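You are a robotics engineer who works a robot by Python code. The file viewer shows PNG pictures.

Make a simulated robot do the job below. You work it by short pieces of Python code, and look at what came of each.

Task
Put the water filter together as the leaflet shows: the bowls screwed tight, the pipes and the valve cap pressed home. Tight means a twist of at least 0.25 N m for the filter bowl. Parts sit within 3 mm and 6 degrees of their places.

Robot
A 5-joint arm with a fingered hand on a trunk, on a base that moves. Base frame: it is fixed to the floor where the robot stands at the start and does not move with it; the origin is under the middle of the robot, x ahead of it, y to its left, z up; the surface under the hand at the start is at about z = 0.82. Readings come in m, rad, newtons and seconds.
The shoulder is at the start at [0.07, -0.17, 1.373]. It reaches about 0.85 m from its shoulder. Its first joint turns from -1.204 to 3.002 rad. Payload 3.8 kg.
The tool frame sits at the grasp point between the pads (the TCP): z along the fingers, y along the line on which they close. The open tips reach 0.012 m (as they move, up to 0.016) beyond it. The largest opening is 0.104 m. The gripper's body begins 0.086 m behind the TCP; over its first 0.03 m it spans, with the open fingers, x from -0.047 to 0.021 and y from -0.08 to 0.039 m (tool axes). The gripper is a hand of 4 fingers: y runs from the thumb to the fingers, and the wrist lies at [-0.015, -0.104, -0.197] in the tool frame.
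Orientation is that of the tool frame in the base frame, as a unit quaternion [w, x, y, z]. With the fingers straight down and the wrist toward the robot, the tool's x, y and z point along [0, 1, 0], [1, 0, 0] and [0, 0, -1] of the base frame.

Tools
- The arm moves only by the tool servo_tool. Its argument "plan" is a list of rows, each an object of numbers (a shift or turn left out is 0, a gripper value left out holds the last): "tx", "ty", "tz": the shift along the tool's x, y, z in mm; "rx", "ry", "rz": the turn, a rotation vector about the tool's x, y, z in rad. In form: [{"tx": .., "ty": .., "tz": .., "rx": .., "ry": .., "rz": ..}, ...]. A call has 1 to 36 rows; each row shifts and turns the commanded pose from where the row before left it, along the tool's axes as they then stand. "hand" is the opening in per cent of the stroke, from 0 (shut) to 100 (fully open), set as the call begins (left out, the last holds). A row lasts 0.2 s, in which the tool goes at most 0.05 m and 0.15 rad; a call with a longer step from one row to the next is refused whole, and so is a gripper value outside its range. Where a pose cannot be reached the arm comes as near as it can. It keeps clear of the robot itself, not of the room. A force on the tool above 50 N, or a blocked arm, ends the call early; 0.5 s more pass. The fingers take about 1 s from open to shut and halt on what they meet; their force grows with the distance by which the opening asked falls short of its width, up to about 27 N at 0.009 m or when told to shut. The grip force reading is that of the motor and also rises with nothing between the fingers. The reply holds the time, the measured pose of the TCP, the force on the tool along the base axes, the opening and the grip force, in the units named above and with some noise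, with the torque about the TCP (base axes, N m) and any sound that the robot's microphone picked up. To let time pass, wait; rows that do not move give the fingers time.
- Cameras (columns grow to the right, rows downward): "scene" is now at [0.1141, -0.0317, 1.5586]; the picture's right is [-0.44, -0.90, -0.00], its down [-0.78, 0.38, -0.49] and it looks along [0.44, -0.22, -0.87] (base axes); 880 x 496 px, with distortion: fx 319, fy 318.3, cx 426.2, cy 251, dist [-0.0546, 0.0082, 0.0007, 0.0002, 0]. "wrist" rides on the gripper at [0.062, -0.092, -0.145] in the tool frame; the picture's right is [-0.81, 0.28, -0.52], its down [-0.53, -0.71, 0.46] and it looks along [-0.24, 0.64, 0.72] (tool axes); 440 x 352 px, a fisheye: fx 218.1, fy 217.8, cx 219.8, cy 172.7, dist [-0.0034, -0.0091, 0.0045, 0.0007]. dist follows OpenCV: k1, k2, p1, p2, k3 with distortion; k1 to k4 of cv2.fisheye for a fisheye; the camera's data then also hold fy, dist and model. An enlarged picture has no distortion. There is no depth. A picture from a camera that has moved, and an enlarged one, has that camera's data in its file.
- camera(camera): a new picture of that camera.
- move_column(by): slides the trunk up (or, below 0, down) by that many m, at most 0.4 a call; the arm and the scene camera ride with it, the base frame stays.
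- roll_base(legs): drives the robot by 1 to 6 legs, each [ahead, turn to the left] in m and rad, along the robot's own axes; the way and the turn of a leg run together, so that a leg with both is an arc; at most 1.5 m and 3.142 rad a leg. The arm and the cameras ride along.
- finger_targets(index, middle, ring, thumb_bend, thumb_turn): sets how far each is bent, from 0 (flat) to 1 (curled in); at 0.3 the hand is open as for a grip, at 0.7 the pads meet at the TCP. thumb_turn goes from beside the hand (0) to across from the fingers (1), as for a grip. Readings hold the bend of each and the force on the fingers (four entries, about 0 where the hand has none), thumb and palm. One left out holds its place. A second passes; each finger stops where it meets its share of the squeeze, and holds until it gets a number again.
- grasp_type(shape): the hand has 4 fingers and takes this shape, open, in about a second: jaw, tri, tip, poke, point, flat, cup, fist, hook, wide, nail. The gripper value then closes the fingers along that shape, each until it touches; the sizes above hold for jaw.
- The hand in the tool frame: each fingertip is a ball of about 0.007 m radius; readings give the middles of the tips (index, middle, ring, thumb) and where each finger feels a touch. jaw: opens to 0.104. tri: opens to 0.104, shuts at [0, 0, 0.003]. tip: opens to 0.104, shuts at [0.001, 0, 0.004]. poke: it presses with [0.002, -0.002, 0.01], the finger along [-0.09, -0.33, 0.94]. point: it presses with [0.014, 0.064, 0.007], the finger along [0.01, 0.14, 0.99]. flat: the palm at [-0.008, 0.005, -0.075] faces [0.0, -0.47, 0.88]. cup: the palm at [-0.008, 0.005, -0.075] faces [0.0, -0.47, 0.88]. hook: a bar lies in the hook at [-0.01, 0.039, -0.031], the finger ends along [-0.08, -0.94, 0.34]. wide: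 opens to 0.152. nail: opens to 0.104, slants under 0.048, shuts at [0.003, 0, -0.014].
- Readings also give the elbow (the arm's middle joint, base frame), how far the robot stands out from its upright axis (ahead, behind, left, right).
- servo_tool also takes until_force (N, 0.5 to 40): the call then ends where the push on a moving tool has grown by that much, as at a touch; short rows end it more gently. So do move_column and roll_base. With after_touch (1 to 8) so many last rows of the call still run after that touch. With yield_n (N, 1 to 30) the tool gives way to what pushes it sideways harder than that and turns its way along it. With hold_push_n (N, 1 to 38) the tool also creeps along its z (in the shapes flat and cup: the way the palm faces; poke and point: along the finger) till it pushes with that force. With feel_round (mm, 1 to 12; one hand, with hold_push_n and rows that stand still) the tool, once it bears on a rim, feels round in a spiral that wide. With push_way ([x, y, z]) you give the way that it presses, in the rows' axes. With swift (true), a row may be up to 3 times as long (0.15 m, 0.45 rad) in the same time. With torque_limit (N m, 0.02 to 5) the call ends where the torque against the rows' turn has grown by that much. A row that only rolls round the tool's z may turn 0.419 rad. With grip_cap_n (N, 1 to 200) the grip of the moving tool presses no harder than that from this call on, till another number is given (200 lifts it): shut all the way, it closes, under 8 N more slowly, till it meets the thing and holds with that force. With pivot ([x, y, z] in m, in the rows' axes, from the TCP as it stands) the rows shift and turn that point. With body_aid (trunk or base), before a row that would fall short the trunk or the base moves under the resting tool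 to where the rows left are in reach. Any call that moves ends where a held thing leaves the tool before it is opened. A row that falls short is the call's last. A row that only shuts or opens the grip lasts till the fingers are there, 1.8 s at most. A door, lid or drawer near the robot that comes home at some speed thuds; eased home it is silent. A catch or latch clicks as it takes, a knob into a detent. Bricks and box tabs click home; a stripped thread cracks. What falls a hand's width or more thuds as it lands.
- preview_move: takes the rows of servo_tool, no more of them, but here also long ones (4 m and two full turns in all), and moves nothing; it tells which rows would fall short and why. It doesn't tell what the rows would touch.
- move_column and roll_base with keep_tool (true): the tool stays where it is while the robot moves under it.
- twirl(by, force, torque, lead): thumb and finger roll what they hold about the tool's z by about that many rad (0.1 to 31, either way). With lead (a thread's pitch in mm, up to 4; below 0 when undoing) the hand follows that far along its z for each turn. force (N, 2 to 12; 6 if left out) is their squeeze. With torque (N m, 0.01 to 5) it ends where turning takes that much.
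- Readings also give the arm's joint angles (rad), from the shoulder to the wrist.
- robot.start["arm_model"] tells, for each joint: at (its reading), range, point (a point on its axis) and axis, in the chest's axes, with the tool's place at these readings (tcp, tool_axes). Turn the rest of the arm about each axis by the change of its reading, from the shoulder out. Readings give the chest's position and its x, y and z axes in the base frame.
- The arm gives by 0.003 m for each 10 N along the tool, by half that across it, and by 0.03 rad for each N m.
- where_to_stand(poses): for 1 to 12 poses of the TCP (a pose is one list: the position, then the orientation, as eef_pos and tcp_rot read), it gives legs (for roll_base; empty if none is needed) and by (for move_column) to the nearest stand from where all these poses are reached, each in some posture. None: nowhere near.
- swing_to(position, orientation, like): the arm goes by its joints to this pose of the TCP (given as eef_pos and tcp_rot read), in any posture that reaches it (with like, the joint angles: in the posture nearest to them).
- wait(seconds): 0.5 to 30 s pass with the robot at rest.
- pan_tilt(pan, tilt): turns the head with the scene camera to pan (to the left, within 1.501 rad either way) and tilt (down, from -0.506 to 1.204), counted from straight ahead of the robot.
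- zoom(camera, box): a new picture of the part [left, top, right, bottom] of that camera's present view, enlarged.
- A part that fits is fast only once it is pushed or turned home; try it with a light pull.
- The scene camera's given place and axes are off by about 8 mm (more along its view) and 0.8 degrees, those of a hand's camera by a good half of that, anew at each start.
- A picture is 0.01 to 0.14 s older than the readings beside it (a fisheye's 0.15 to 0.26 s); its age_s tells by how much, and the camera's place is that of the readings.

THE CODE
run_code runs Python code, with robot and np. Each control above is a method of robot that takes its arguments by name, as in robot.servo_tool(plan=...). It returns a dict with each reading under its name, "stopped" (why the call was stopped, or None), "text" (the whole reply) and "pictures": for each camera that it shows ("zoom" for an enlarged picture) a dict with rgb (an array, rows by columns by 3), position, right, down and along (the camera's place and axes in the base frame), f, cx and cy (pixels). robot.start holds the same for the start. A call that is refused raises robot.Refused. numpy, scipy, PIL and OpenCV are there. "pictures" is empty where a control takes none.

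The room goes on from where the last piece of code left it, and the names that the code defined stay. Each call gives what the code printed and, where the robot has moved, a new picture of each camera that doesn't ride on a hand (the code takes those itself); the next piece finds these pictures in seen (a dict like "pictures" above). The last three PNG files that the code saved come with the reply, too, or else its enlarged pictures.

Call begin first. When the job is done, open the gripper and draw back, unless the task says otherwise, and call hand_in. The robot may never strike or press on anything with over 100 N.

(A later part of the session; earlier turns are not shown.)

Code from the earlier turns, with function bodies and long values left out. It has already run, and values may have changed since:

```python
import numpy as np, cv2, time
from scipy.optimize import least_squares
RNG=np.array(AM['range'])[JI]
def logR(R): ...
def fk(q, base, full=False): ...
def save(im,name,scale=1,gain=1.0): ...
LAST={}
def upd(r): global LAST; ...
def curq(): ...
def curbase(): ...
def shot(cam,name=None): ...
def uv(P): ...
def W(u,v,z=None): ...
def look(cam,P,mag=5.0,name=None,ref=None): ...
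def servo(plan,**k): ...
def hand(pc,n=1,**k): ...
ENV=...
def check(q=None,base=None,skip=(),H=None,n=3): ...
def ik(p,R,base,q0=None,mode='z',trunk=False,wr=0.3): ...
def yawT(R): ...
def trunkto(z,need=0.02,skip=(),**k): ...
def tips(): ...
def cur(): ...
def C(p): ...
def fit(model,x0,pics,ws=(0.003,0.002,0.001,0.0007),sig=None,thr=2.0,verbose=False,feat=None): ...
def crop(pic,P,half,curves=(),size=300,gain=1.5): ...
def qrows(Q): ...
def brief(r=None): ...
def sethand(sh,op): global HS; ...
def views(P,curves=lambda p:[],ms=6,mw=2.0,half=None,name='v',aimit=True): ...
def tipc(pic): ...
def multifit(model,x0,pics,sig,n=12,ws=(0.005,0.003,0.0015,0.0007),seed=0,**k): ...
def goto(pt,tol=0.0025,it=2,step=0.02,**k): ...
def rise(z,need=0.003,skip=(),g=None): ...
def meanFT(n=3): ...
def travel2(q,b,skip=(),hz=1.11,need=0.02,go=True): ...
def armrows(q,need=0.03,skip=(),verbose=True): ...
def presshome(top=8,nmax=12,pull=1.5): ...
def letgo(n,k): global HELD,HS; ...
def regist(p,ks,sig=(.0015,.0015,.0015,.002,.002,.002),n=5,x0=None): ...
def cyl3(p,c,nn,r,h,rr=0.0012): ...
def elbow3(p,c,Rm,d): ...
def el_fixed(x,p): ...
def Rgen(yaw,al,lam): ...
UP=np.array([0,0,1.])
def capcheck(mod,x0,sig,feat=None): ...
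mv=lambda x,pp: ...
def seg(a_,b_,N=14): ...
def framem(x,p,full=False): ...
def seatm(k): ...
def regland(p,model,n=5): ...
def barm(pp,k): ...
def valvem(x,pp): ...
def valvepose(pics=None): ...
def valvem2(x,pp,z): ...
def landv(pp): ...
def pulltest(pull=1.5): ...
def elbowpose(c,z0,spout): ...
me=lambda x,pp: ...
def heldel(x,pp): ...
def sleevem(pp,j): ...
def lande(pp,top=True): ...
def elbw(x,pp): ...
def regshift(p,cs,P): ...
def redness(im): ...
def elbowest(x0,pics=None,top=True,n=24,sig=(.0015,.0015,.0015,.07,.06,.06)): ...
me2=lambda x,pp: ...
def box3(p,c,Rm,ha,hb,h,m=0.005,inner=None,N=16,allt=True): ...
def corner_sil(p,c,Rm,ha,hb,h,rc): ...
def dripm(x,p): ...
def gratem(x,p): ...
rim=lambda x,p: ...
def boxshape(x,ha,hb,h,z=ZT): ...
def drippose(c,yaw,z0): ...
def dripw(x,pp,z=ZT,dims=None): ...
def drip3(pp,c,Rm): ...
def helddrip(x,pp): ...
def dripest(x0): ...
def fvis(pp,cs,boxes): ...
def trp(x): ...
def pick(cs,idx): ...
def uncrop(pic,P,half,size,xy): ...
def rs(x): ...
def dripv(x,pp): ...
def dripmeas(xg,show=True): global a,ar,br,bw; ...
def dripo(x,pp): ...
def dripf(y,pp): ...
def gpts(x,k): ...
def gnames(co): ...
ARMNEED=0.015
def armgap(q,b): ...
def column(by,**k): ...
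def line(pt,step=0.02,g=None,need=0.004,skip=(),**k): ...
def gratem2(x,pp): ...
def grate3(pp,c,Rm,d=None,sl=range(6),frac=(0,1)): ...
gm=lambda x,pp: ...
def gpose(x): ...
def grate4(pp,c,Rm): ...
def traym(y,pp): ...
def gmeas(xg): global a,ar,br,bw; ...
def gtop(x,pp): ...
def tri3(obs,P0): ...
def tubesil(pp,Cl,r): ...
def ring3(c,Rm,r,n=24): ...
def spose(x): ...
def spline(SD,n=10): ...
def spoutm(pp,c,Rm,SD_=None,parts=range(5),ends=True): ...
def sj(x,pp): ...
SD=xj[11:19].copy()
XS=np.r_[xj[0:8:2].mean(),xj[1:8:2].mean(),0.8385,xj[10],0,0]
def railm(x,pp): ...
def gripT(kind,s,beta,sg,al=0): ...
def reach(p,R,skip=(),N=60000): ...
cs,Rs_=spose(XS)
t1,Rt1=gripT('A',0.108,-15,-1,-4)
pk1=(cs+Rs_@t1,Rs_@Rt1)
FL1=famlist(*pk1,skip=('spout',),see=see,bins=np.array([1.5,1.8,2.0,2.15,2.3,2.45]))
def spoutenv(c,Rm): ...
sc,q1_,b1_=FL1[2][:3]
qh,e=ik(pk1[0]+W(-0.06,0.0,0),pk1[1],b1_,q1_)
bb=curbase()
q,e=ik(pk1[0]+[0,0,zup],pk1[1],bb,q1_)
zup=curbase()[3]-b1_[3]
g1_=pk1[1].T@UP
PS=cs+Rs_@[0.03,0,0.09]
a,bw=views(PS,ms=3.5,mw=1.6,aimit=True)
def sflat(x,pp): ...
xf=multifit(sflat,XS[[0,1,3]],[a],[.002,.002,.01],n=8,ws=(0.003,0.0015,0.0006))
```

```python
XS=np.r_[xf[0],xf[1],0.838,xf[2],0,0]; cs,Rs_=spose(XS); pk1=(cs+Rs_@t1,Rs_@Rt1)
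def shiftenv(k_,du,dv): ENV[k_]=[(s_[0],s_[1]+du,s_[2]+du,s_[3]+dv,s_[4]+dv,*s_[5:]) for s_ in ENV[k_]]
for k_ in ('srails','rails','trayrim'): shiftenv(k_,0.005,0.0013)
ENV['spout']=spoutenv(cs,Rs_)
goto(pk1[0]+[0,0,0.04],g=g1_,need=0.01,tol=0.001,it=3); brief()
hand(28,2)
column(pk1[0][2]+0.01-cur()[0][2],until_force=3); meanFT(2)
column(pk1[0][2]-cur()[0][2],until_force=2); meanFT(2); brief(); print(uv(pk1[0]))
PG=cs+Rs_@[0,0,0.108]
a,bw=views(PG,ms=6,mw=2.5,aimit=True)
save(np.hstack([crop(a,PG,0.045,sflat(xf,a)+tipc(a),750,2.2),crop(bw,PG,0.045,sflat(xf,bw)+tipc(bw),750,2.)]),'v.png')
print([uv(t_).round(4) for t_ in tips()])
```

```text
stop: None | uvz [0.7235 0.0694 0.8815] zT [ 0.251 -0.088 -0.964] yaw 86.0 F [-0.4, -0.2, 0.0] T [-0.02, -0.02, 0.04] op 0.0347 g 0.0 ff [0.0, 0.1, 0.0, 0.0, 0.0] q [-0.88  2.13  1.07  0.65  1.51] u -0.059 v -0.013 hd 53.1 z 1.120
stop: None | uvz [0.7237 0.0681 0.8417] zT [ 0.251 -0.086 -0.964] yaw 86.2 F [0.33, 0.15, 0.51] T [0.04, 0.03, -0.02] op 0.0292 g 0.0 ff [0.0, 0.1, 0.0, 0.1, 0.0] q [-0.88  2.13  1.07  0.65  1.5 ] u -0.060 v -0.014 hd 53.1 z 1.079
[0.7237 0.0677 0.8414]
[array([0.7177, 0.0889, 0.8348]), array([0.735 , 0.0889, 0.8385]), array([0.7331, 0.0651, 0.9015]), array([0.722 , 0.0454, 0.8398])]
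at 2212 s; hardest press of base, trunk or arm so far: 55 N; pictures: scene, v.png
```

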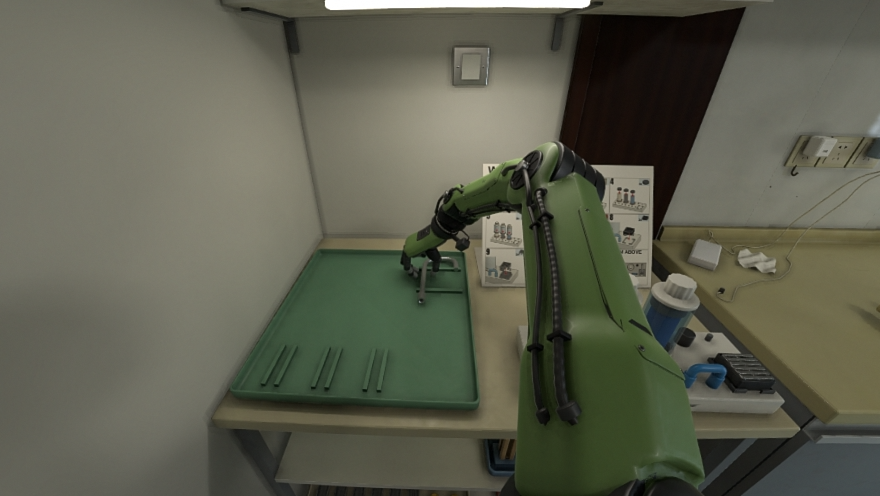

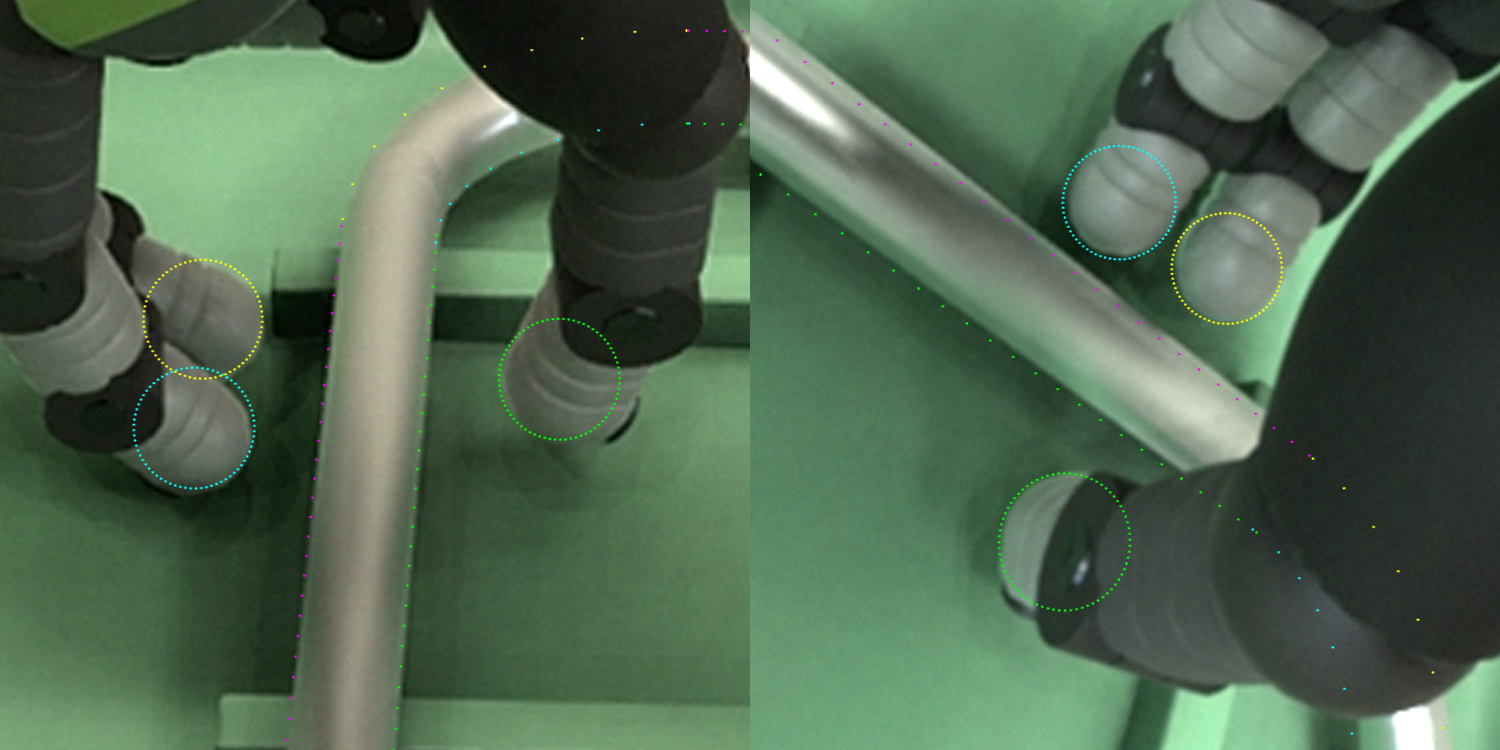

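```python
column(0.0007)
servo([{}]*8,hand=0,grip_cap_n=3); brief()
def touches(n=4):
    T_=[];F_=[]
    for i in range(n):
        r=upd(robot.wait(seconds=0.5)); t_=r.get('touch'); F_.append(r['finger forces'][:5])
        if t_: T_.append([x if x is not None else [np.nan]*3 for x in t_])
    print('touch',(np.nanmean(T_,0)*1e3).round(1).tolist() if T_ else None,'ff',np.mean(F_,0).round(1),'op',r['opening'])
    print('tips',(np.array(r['fingertips'])*1e3).round(1).tolist())
import warnings; warnings.filterwarnings('ignore')
touches()
a,bw=views(PG,ms=6,mw=2.5,aimit=False)
save(np.hstack([crop(a,PG,0.045,sflat(xf,a),750,2.2),crop(bw,PG,0.045,sflat(xf,bw),750,2.)]),'v.png')
```

```text
stop: None | uvz [0.7237 0.0684 0.8418] zT [ 0.251 -0.086 -0.964] yaw 86.2 F [0.09, -0.03, 0.05] T [0.03, -0.06, -0.05] op 0.0081 g 2.8 ff [1.3, 1.7, 0.0, 0.0, 3.2] q [-0.88  2.13  1.07  0.65  1.5 ] u -0.060 v -0.014 hd 53.1 z 1.079
    touch [[0.008, 0.005, 0.0024], [-0.0087, 0.0063, 0.0047], None, [0.0, -0.0054, 0.0027]]
touch [[8.1, 5.1, 2.2], [-9.0, 6.1, 5.0], [nan, nan, nan], [-0.1, -5.7, 2.8]] ff [1.5 1.7 0.1 0.  3.2] op 0.0081
tips [[9.3, 9.6, 4.0], [-9.3, 12.2, 3.5], [-24.9, -5.8, -60.9], [0.0, -12.7, 3.6]]
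at 2217 s; hardest press of base, trunk or arm so far: 55 N; pictures: scene, v.png
```

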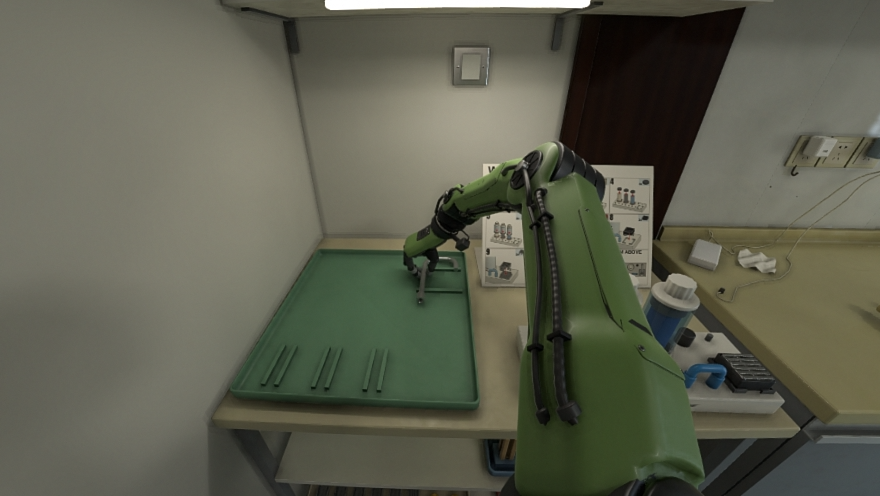

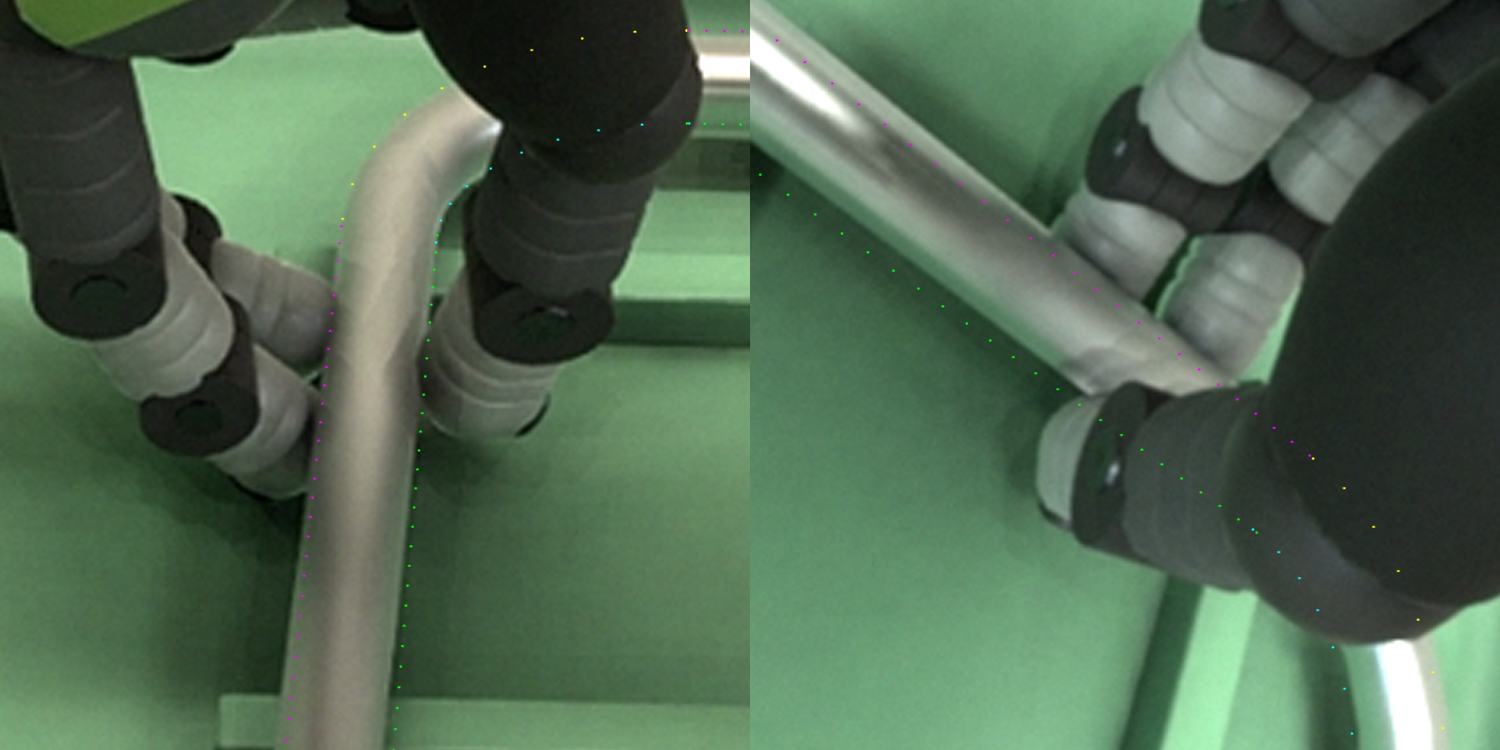

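```python
servo([{}]*4,hand=0,grip_cap_n=5); touches(3)
column(0.005); column(0.005); print(meanFT(4)); touches(3)
a,bw=views(PS,ms=3.5,mw=1.6,aimit=True)
def s6(x,pp): return spoutm(pp,*spose(x))
xh=multifit(s6,XS+np.r_[0,0,0.01,0,0,0],[a],[.001,.001,.001,.01,.04,.02],n=8,ws=(0.004,0.002,0.001,0.0006)); print(xh[:3].round(4),np.degrees(xh[3:]).round(1),fit.info)
save(np.hstack([crop(a,PS,0.11,s6(xh,a),750,2.2),crop(bw,PS,0.11,s6(xh,bw),750,2.)]),'v.png')
```

```text
touch [[8.1, 4.9, 2.3], [-9.3, 5.8, 4.0], [nan, nan, nan], [-0.2, -6.6, 3.1]] ff [2.7 2.7 0.  0.  5.2] op 0.0077
tips [[8.7, 9.7, 3.9], [-8.4, 10.6, 3.9], [-25.4, -5.3, -64.0], [0.2, -11.6, 2.9]]
(array([ 0.03 ,  0.01 , -0.555]), array([ 0.0025, -0.0225,  0.01  ]))
touch [[8.5, 5.2, 1.7], [-8.5, 5.9, 3.9], [nan, nan, nan], [-0.1, -5.9, 1.7]] ff [2.3 2.3 0.  0.  4.9] op 0.0094
tips [[9.1, 10.5, 4.0], [-9.0, 11.4, 3.6], [-25.4, -5.3, -64.0], [0.2, -11.6, 2.9]]
[0.6285 0.0733 0.834 ] [-1.6 -3.2 -1.2] inl 0.25 med 0.43mm
at 2225 s; hardest press of base, trunk or arm so far: 55 N; pictures: scene, v.png
```

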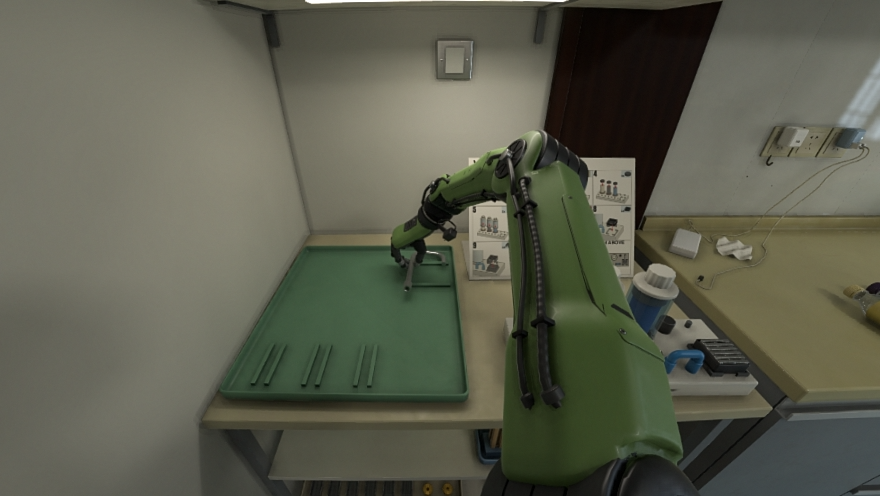

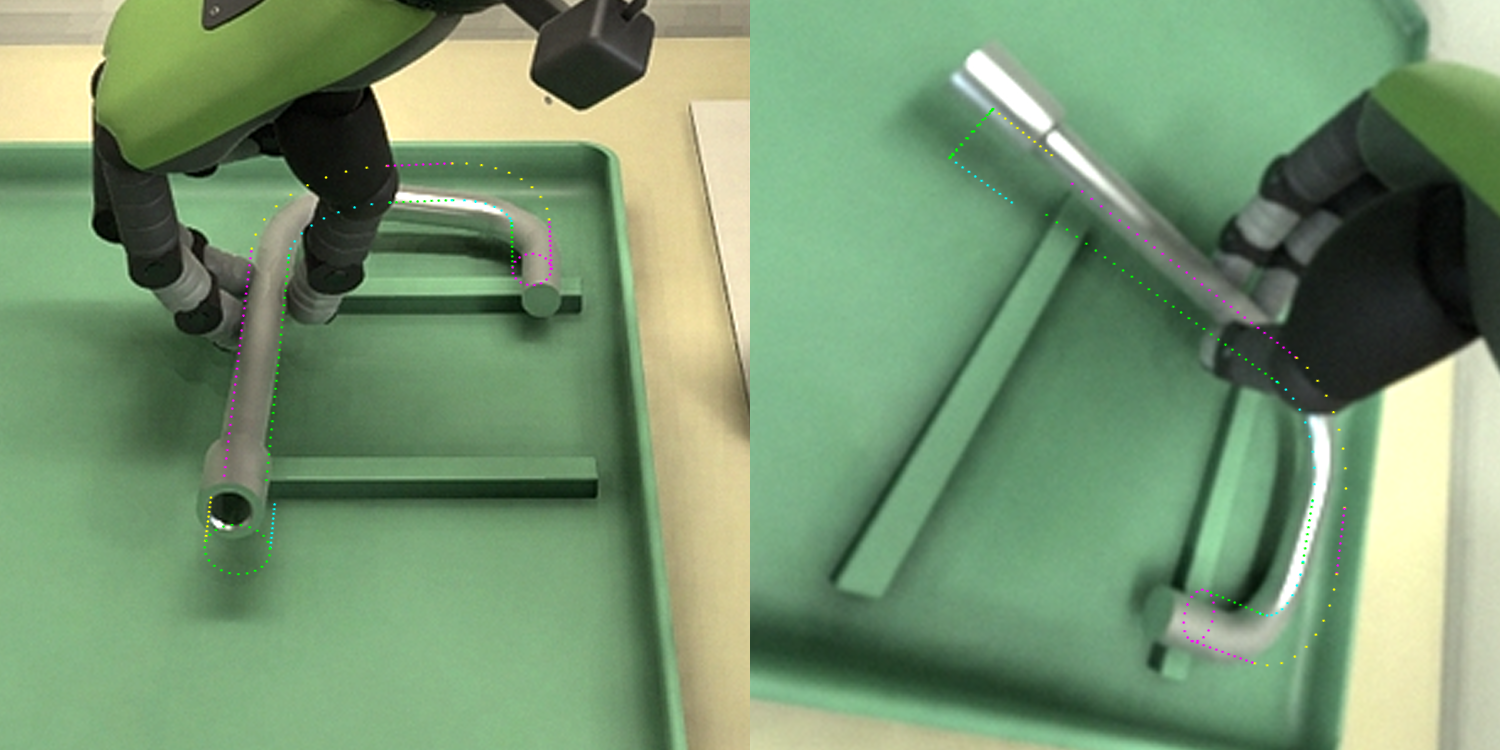

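```python
def smeas(xg,pics,sig=(.001,.001,.001,.01,.03,.02),n=8):
    x=multifit(s6,xg,pics,list(sig),n=n,ws=(0.004,0.002,0.001,0.0006)); print('spout',x[:3].round(4),np.degrees(x[3:]).round(1),fit.info); return x
xh=smeas(np.r_[0.6166,0.072,0.857,-0.04,np.radians(7),np.radians(5)],[a])
for i in range(2):
    column(0.006); print(meanFT(2)); touches(2)
a,bw=views(PS,ms=3.5,mw=1.6,aimit=False)
save(np.hstack([crop(a,PS,0.11,s6(xh,a),750,2.2),crop(bw,PS,0.11,s6(xh,bw),750,2.)]),'v.png')
```

```text
spout [0.6145 0.0736 0.8592] [-2.9  3.3  6. ] inl 0.71 med 0.20mm
(array([-0.145,  0.13 , -0.62 ]), array([0.025, 0.025, 0.01 ]))
touch [[8.4, 4.6, 2.0], [-8.5, 6.2, 5.1], [nan, nan, nan], [-0.2, -6.4, 2.8]] ff [2.4 2.2 0.  0.  4.8] op 0.0067
tips [[9.1, 10.5, 4.0], [-8.3, 12.2, 4.3], [-25.4, -5.3, -64.0], [0.2, -11.6, 2.9]]
(array([ 0.315, -0.005, -0.725]), array([0.03, 0.04, 0.  ]))
touch [[8.8, 4.4, 2.3], [-9.2, 6.0, 5.2], [nan, nan, nan], [0.4, -7.3, 3.7]] ff [2.4 2.4 0.  0.  5. ] op 0.006
tips [[9.1, 10.5, 4.0], [-8.9, 11.4, 4.6], [-25.4, -5.3, -64.0], [0.2, -11.6, 2.9]]
at 2231 s; hardest press of base, trunk or arm so far: 55 N; pictures: scene, v.png
```

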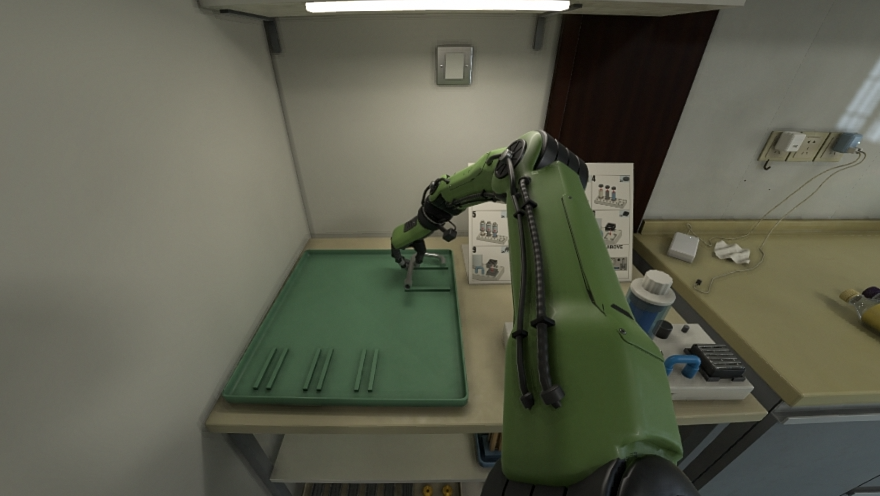

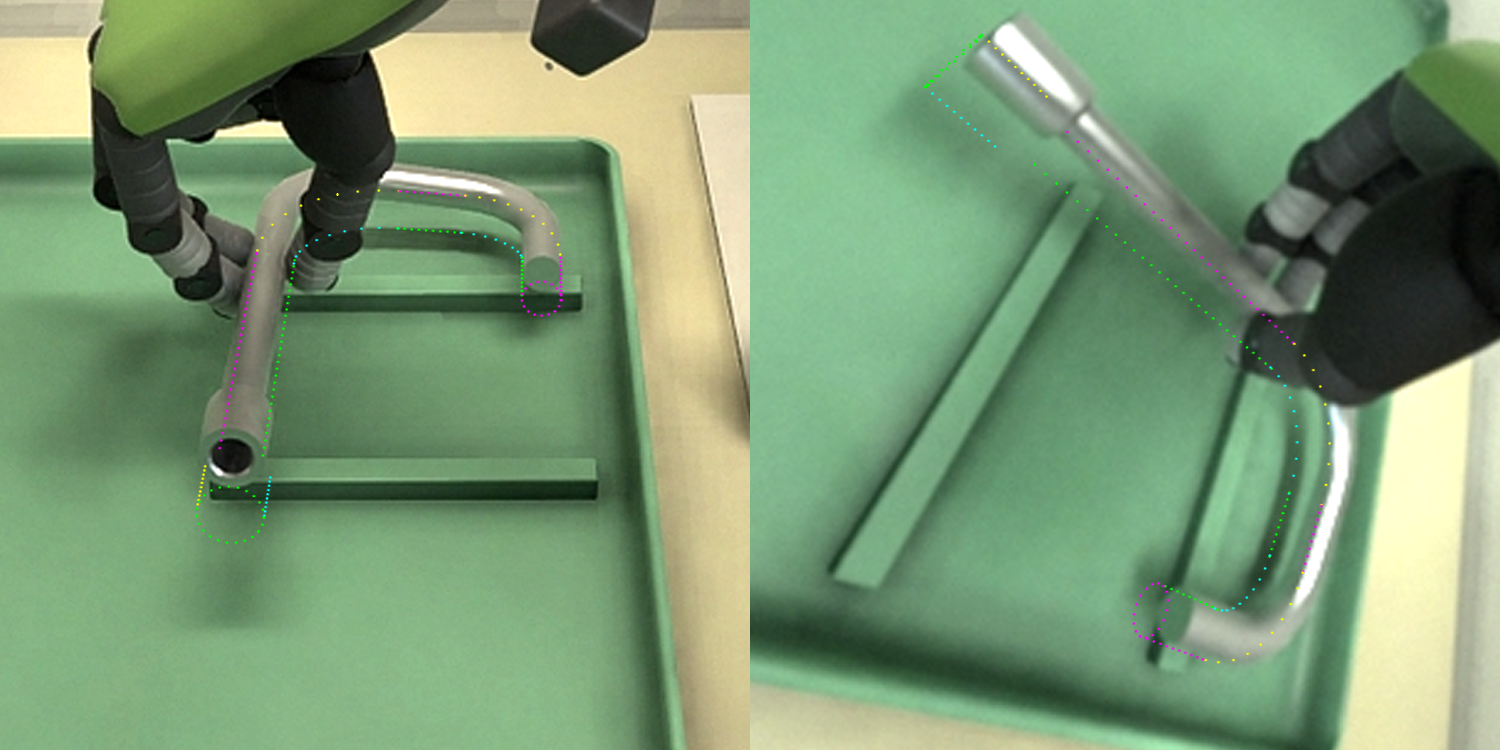

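```python
xh=smeas(np.r_[0.6145,0.074,0.876,-0.05,np.radians(8),np.radians(9)],[a],sig=(.002,.001,.002,.01,.04,.03),n=14)
upd(robot.wait(seconds=10)); touches(2)
a,bw=views(PS,ms=3.5,mw=1.6,aimit=False)
xh2=smeas(xh,[a],n=10)
save(np.hstack([crop(a,PS,0.11,s6(xh2,a),750,2.2),crop(bw,PS,0.11,s6(xh2,bw),750,2.)]),'v.png')
```

```text
spout [0.6168 0.0727 0.8765] [-2.8  4.5  9.4] inl 0.56 med 0.22mm
touch [[7.7, 5.2, 2.0], [-8.0, 5.5, 4.0], [nan, nan, nan], [0.5, -5.8, 2.5]] ff [1.4 3.2 0.  0.  4.7] op 0.0066
tips [[9.1, 10.5, 4.0], [-8.2, 10.8, 3.2], [-25.4, -5.3, -64.0], [0.2, -11.6, 2.9]]
spout [0.6152 0.0753 0.8776] [-4.   8.9 10.1] inl 0.59 med 0.22mm
at 2242 s; hardest press of base, trunk or arm so far: 55 N; pictures: scene, v.png
```

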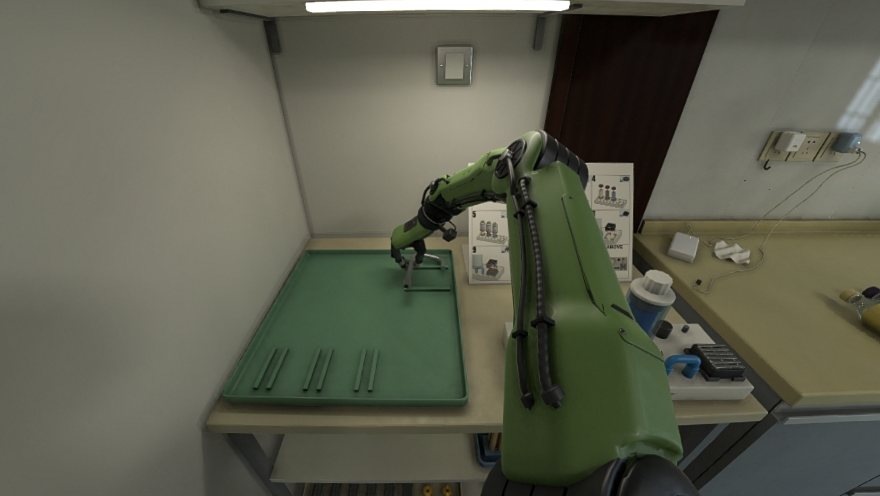

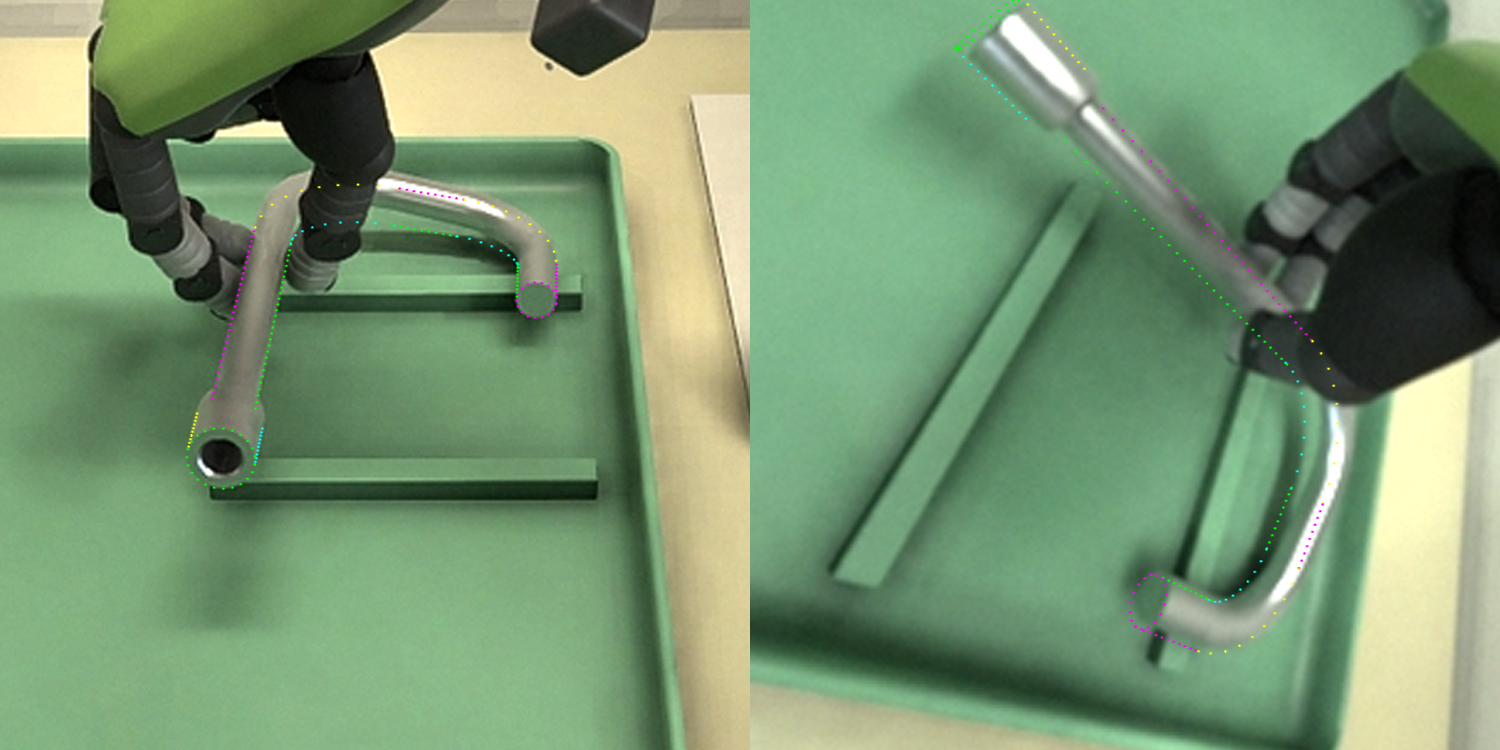

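```python
column(0.014)
ims=[]; xx=xh2+np.r_[0,0,0.014,0,0,0]
def outlet(pp,X0):
    Rm=spose(xx)[1]
    x=multifit(lambda x,q_:[ring3(X0+W(0,x[0],x[1]),Rm,SD[0],24)],np.zeros(2),[pp],[.002,.003],n=14,ws=(0.003,0.0015,0.0006)); return X0+W(0,x[0],x[1])
c_,R_=spose(xx); Xo=c_+R_@[SD[4],0,SD[6]]; ref_=shot('scene')
for N_ in (5,5,5,8,8,8):
    r=servo([{}]*8,hand=0,grip_cap_n=N_)
    pp=C(look('scene',PS,4,'t_',ref=ref_)); Xo=outlet(pp,Xo); print(r['time_s'],N_,uv(Xo).round(4),fit.info,r['opening'],r['finger forces'][:5],r.get('touch')); ims.append(crop(pp,PS+[0,0,0.02],0.08,[ring3(Xo,R_,SD[0])],480,2.2))
save(np.vstack([np.hstack(ims[:3]),np.hstack(ims[3:])]),'v.png')
```

```text
2244.3 5 [ 0.7311 -0.0118  0.851 ] inl 0.83 med 0.17mm 0.0062 [1.7, 2.7, 0.0, 0.0, 4.4] [[0.007, 0.0048, 0.0016], [-0.0077, 0.0056, 0.0054], None, [0.0003, -0.0059, 0.0032]]
2246.0 5 [ 0.7311 -0.0114  0.8468] inl 0.92 med 0.09mm 0.0065 [1.5, 2.9, 0.0, 0.0, 4.7] [[0.0073, 0.0051, 0.0011], [-0.0079, 0.0068, 0.0053], None, [-0.0001, -0.0054, 0.0028]]
2247.7 5 [ 0.7311 -0.0114  0.8467] inl 0.92 med 0.06mm 0.0065 [1.6, 2.9, 0.0, 0.1, 4.7] [[0.0068, 0.0047, 0.0014], [-0.0072, 0.0061, 0.005], None, [0.0004, -0.0059, 0.003]]
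2249.4 8 [ 0.7311 -0.0114  0.8484] inl 0.83 med 0.13mm 0.007 [2.9, 4.5, 0.0, 0.1, 7.4] [[0.0072, 0.0056, 0.0019], [-0.0076, 0.0057, 0.0051], None, [-0.0008, -0.0057, 0.0021]]
2251.1 8 [ 0.7311 -0.0114  0.8484] inl 0.88 med 0.14mm 0.007 [2.7, 4.4, 0.0, 0.0, 7.4] [[0.0065, 0.0045, 0.0013], [-0.0077, 0.0053, 0.0057], None, [-0.0003, -0.0055, 0.0021]]
2252.8 8 [ 0.7311 -0.0109  0.8416] inl 0.88 med 0.16mm 0.0065 [2.9, 4.3, 0.1, 0.0, 7.3] [[0.0076, 0.0057, 0.0006], [-0.0091, 0.0054, 0.0046], None, [-0.0006, -0.0061, 0.0021]]
at 2253 s; hardest press of base, trunk or arm so far: 55 N; pictures: scene, v.png
```

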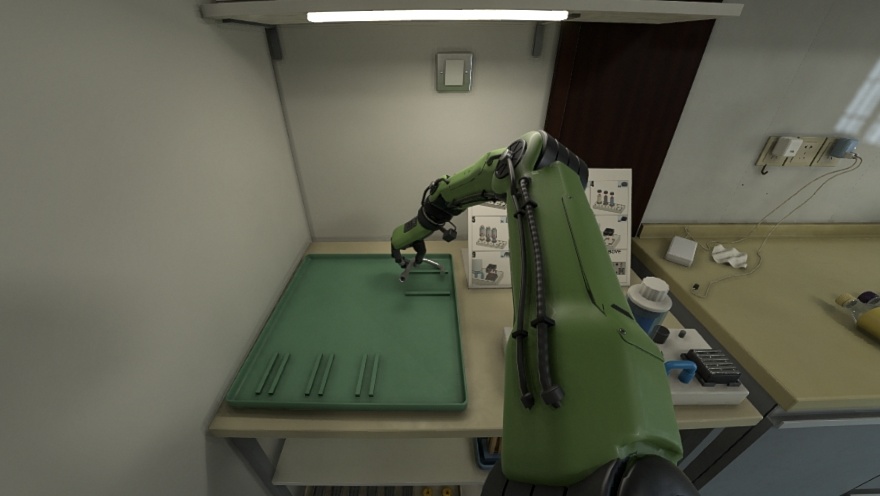

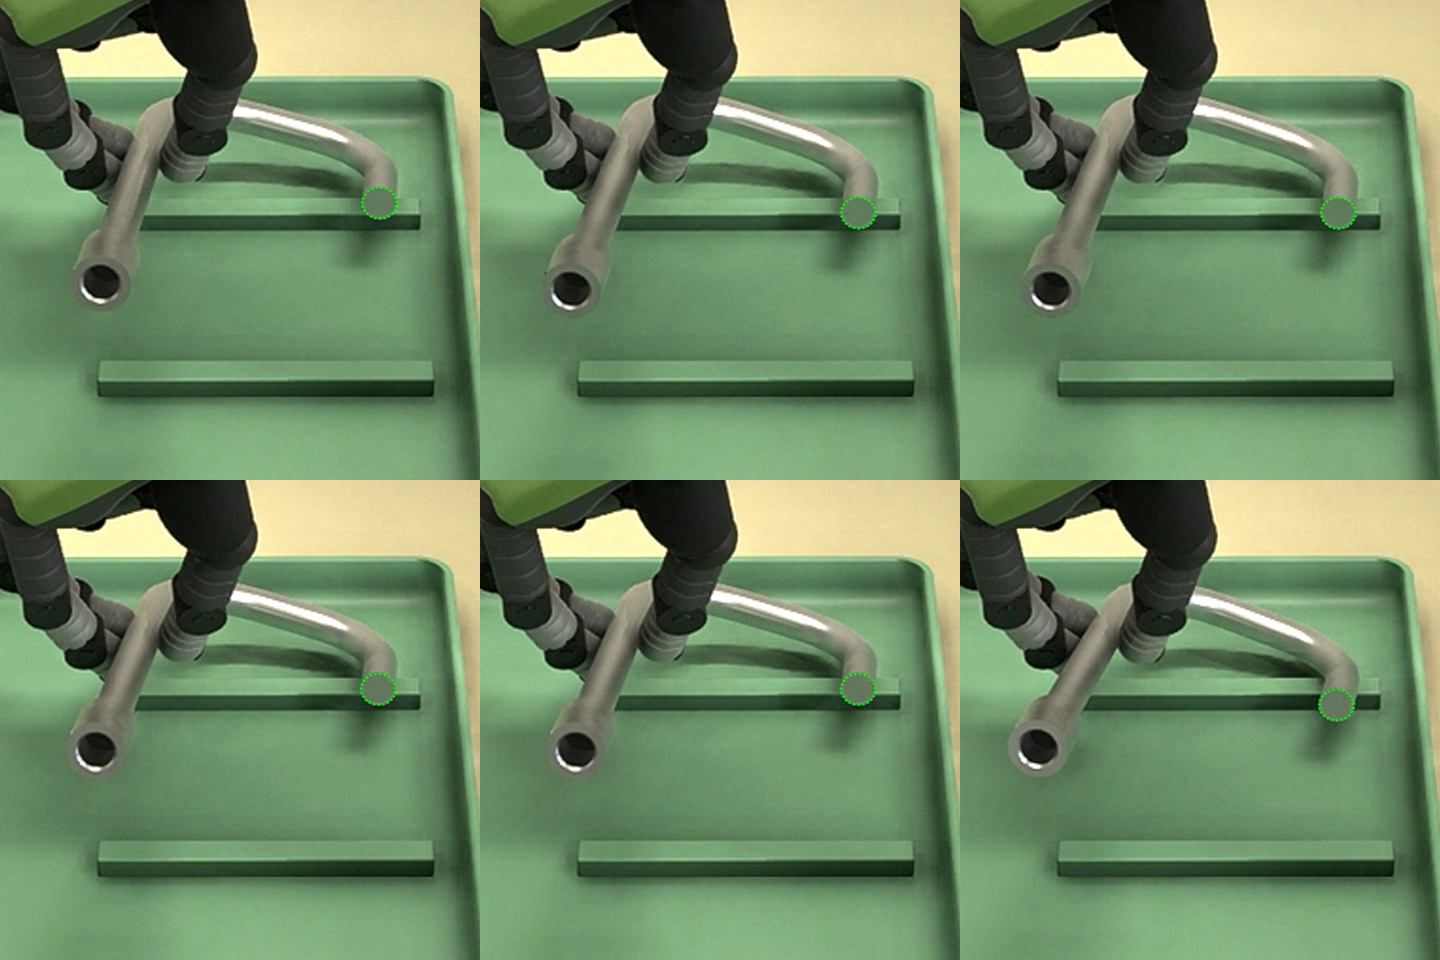

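```python
def solve6(p,R,q0=None,b0=None):
    q0=curq() if q0 is None else q0; b0=curbase() if b0 is None else b0
    def f(x):
        b=b0.copy(); b[3]=x[5]; P_,R_=fk(x[:5],b); return np.r_[(P_-p)*100,logR(R_@R.T)*20,(x[:5]-q0)*0.02,(x[5]-b0[3])*0.1]
    s=least_squares(f,np.r_[q0,b0[3]],bounds=(np.r_[RNG[:,0]+0.02,0.7],np.r_[RNG[:,1]-0.02,1.48])); return s.x[:5],s.x[5]-b0[3],s.fun[:6]
pf,Rf=fk(curq(),curbase())
for du,dv in ((-0.012,0),(-0.024,0),(-0.024,-0.003)):
    q,dt,res=solve6(pf+W(du,dv,0),Rf); print(du,q.round(2),round(dt,3),res.round(3))
for d in (0.02,0.03,0.04):
    bb=curbase(); bb[:2]-=d*np.array([np.cos(bb[2]),np.sin(bb[2])])
    q,e=ik(pf+W(-0.024,0,0),Rf,bb); print(d,q.round(2),'%.4f'%e,round(yawT(fk(q,bb)[1]),1),yawT(Rf))
xx=smeas(np.r_[0.618,0.078,0.895,-0.07,np.radians(15),np.radians(13)],[pp],sig=(.002,.002,.003,.02,.06,.04),n=20)
print(uv(cur()[0]), uv(spose(xx)[0]+spose(xx)[1]@[0,0,0.108]))
save(crop(pp,PS+[0,0,0.02],0.09,s6(xx,pp),750,2.2),'v.png')
```

```text
-0.012 [-0.88  2.11  1.14  0.58  1.48] 0.022 [ 0.  0. -0.  0.  0.  0.]
-0.024 [-0.89  2.09  1.21  0.51  1.46] 0.041 [ 0.  0. -0.  0.  0.  0.]
-0.024 [-0.89  2.08  1.21  0.51  1.45] 0.043 [ 0.  0. -0.  0.  0.  0.]
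0.02 [-0.86  2.15  1.12  0.64  1.49] 0.0000 88.6 86.22299497126451
0.03 [-0.88  2.18  1.12  0.58  1.59] 0.0000 83.8 86.22299497126451
0.04 [-0.91  2.21  1.11  0.53  1.68] 0.0000 79.3 86.22299497126451
spout [0.5923 0.0775 0.9164] [-6.1 15.9 14.4] inl 0.36 med 0.27mm
[0.7236 0.0671 0.8782] [0.6967 0.0701 0.89  ]
at 2253 s; hardest press of base, trunk or arm so far: 55 N; pictures: v.png
```

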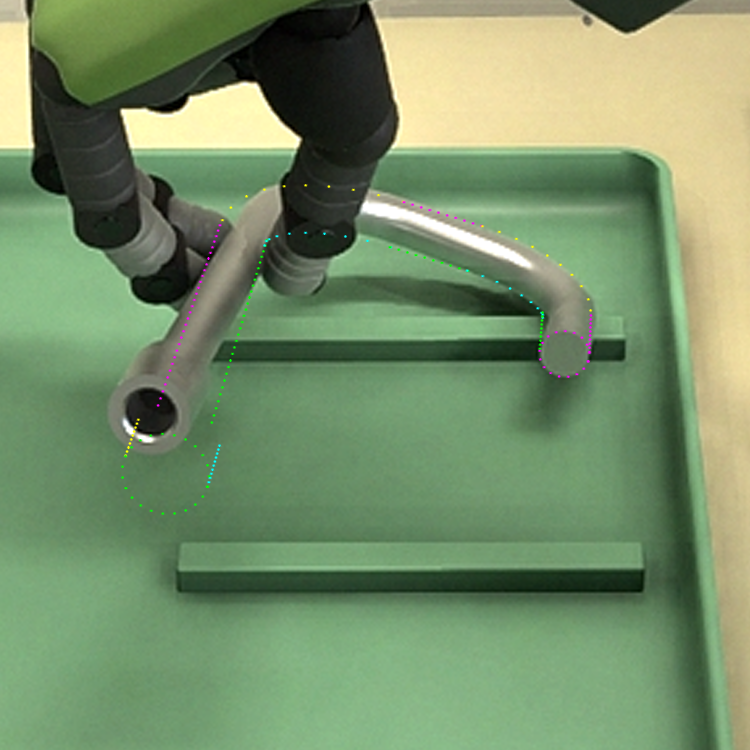

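```python
servo([{}]*2,hand=0,grip_cap_n=4)
def move6(dp=np.zeros(3),dR=np.eye(3),piv=None,need=0.002,skip=(),go=True,first=None,maxtr=0.08):
    """relative move of the tool with arm and trunk; rises first, sinks last"""
    q0=curq(); b0=curbase(); pf,Rf=fk(q0,b0); pm=cur()[0]; piv=pf if piv is None else piv+(pf-pm)
    q,dt,res=solve6(piv+dR@(pf-piv)+dp,dR@Rf); b1=b0.copy(); b1[3]+=dt; c=check(q,b1,skip,n=1)
    print('move6 dq',(q-q0).round(3),'trunk %.4f'%dt,'res',np.abs(res).max().round(3),c['hand'],c['arm'][:1])
    if not go: return q,dt
    if np.abs(res).max()>0.03 or abs(dt)>maxtr or c['hand'][0][1]<need or c['arm'][0][1]<ARMNEED: raise RuntimeError('move6 refused')
    n=int(np.ceil(max(np.abs(q-q0).max()/0.05,1))); rows=qrows([q0+(q-q0)*t for t in np.linspace(0,1,n+1)])
    if dt>0.0002: column(dt)
    r=servo(rows+[{}])
    if r['stopped']: raise RuntimeError(r['stopped'])
    if dt<-0.0002: column(dt)
move6(W(-0.022,0,0.003),skip=('spout',)); brief()
ims=[]; PS=cs+Rs_@[0.03,0,0.075]
for i in range(6):
    r=column(-0.0055,until_force=3); F,T=meanFT(1); print(uv(cur()[0]).round(4),r['stopped'],F.round(2),LAST['opening'],LAST.get('touch'))
    pp=C(look('scene',PS,3.5,'t_')); ims.append(crop(pp,PS+[0,0,0.01],0.1,(),480,2.2))
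    if F[2]>1.5: break
while len(ims)<6: ims.append(ims[-1]*0)
save(np.vstack([np.hstack(ims[:3]),np.hstack(ims[3:])]),'v.png')
```

```text
move6 dq [-0.007 -0.039  0.13  -0.134 -0.039] trunk 0.0409 res 0.0 [('srails', 0.0446)] [('leaflet', 0.0879)]
stop: None | uvz [0.7014 0.0676 0.8803] zT [ 0.249 -0.086 -0.965] yaw 86.1 F [-0.8, 0.0, 0.1] T [-0.01, 0.0, -0.01] op 0.0067 g 3.9 ff [1.1, 2.9, 0.1, 0.1, 4.0] q [-0.89  2.09  1.2   0.51  1.47] u -0.059 v -0.014 hd 53.1 z 1.158
    touch [[0.0082, 0.0049, -0.0001], [-0.0077, 0.0067, 0.0045], None, [-0.0009, -0.0058, 0.0024]]
[0.7018 0.0684 0.8758] None [-0.54  0.21 -0.43] 0.0049 [[0.0079, 0.0053, -0.0001], [-0.0073, 0.0063, 0.0054], None, [-0.001, -0.0061, 0.0029]]
[0.701  0.068  0.8695] None [ 0.56  0.01 -0.25] 0.0049 [[0.0075, 0.0061, 0.0003], [-0.0078, 0.005, 0.0053], None, [-0.0008, -0.0062, 0.0033]]
[0.7012 0.0685 0.8638] None [ 0.32  0.04 -0.3 ] 0.0048 [[0.0082, 0.006, -0.0001], [-0.0093, 0.005, 0.0038], None, [-0.0011, -0.006, 0.0021]]
[0.7028 0.0686 0.8598] None [-0.32 -0.04 -0.13] 0.0069 [[0.0067, 0.0055, -0.0008], [-0.009, 0.0056, 0.0038], None, [-0.0013, -0.0059, 0.0023]]
[0.7005 0.0681 0.8538] None [ 0.11 -0.03 -0.65] 0.0069 [[0.0066, 0.0062, -0.0007], [-0.0087, 0.0053, 0.0035], None, [-0.0016, -0.0053, 0.0019]]
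[0.7021 0.0676 0.8489] None [-0.03  0.31 -0.57] 0.0066 [[0.008, 0.0059, -0.0025], [-0.0092, 0.0048, 0.0031], None, [-0.0017, -0.0044, 0.0005]]
at 2265 s; hardest press of base, trunk or arm so far: 55 N; pictures: scene, v.png
```

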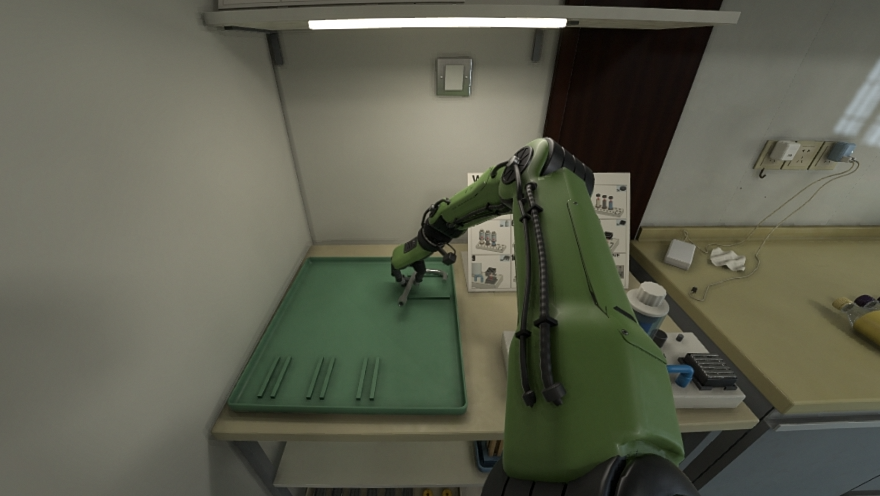

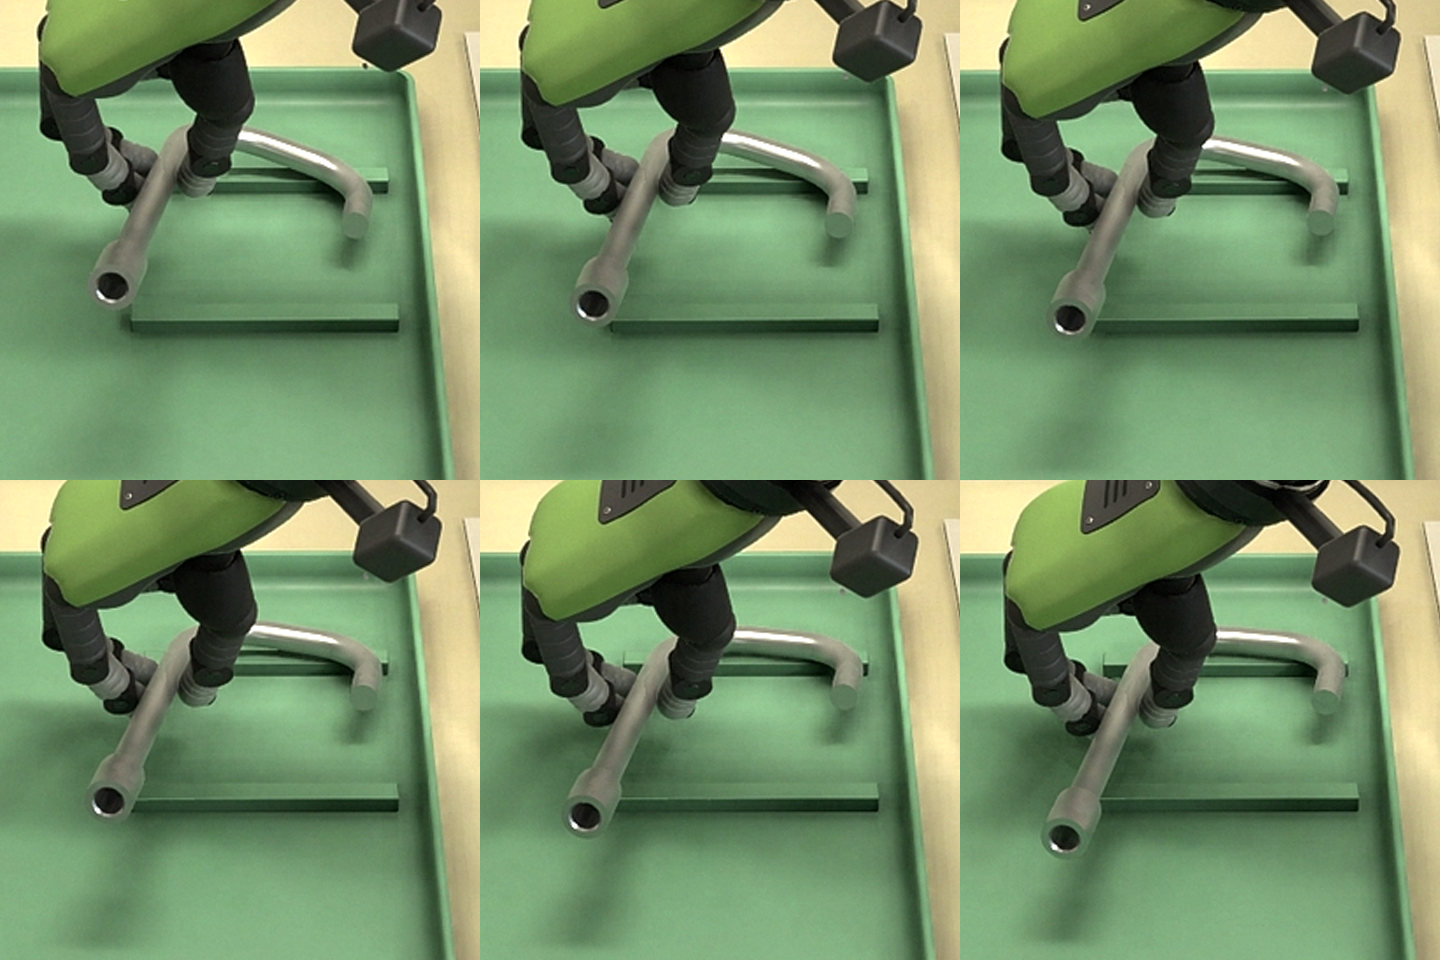

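```python
servo([{}]*2,hand=0,grip_cap_n=2.5)
ims=[]
for i in range(4):
    r=column(-0.0022,until_force=2.5); F,T=meanFT(1); print(uv(cur()[0]).round(4),r['stopped'],F.round(2),LAST['opening'],LAST.get('touch'))
    if i%2: pp=C(look('scene',PS,3.5,'t_')); ims.append(crop(pp,PS+[0,0,0.01],0.1,(),480,2.2))
    if F[2]>1.0 or cur()[0][2]<0.8412: break
hand(18,3); hand(28,2); brief()
pp=C(look('scene',PS,3.5,'t_')); ims.append(crop(pp,PS+[0,0,0.01],0.1,(),480,2.2))
save(np.hstack(ims),'v.png')
```

```text
[0.7011 0.0678 0.846 ] None [-0.15 -0.08 -0.71] 0.0064 [[0.0081, 0.0058, -0.0015], [-0.0091, 0.0053, 0.0034], None, [-0.0013, -0.0052, 0.0006]]
[0.7007 0.0685 0.844 ] None [ 0.04 -0.27 -0.25] 0.0064 [[0.0083, 0.0055, -0.0017], [-0.0095, 0.005, 0.0024], None, [-0.0014, -0.0049, 0.0009]]
[0.7007 0.0677 0.841 ] None [ 0.03 -0.19 -0.66] 0.0063 [[0.0087, 0.0053, -0.0014], [-0.009, 0.0051, 0.0015], None, [-0.0017, -0.0052, 0.0008]]
stop: None | uvz [0.7006 0.0677 0.8411] zT [ 0.249 -0.086 -0.965] yaw 86.1 F [-0.01, 0.11, 0.01] T [-0.01, 0.0, -0.01] op 0.027 g 0.1 ff [0.0, 0.0, 0.0, 0.1, 0.1] q [-0.89  2.09  1.2   0.52  1.47] u -0.060 v -0.014 hd 53.1 z 1.119
at 2272 s; hardest press of base, trunk or arm so far: 55 N; pictures: scene, v.png
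```

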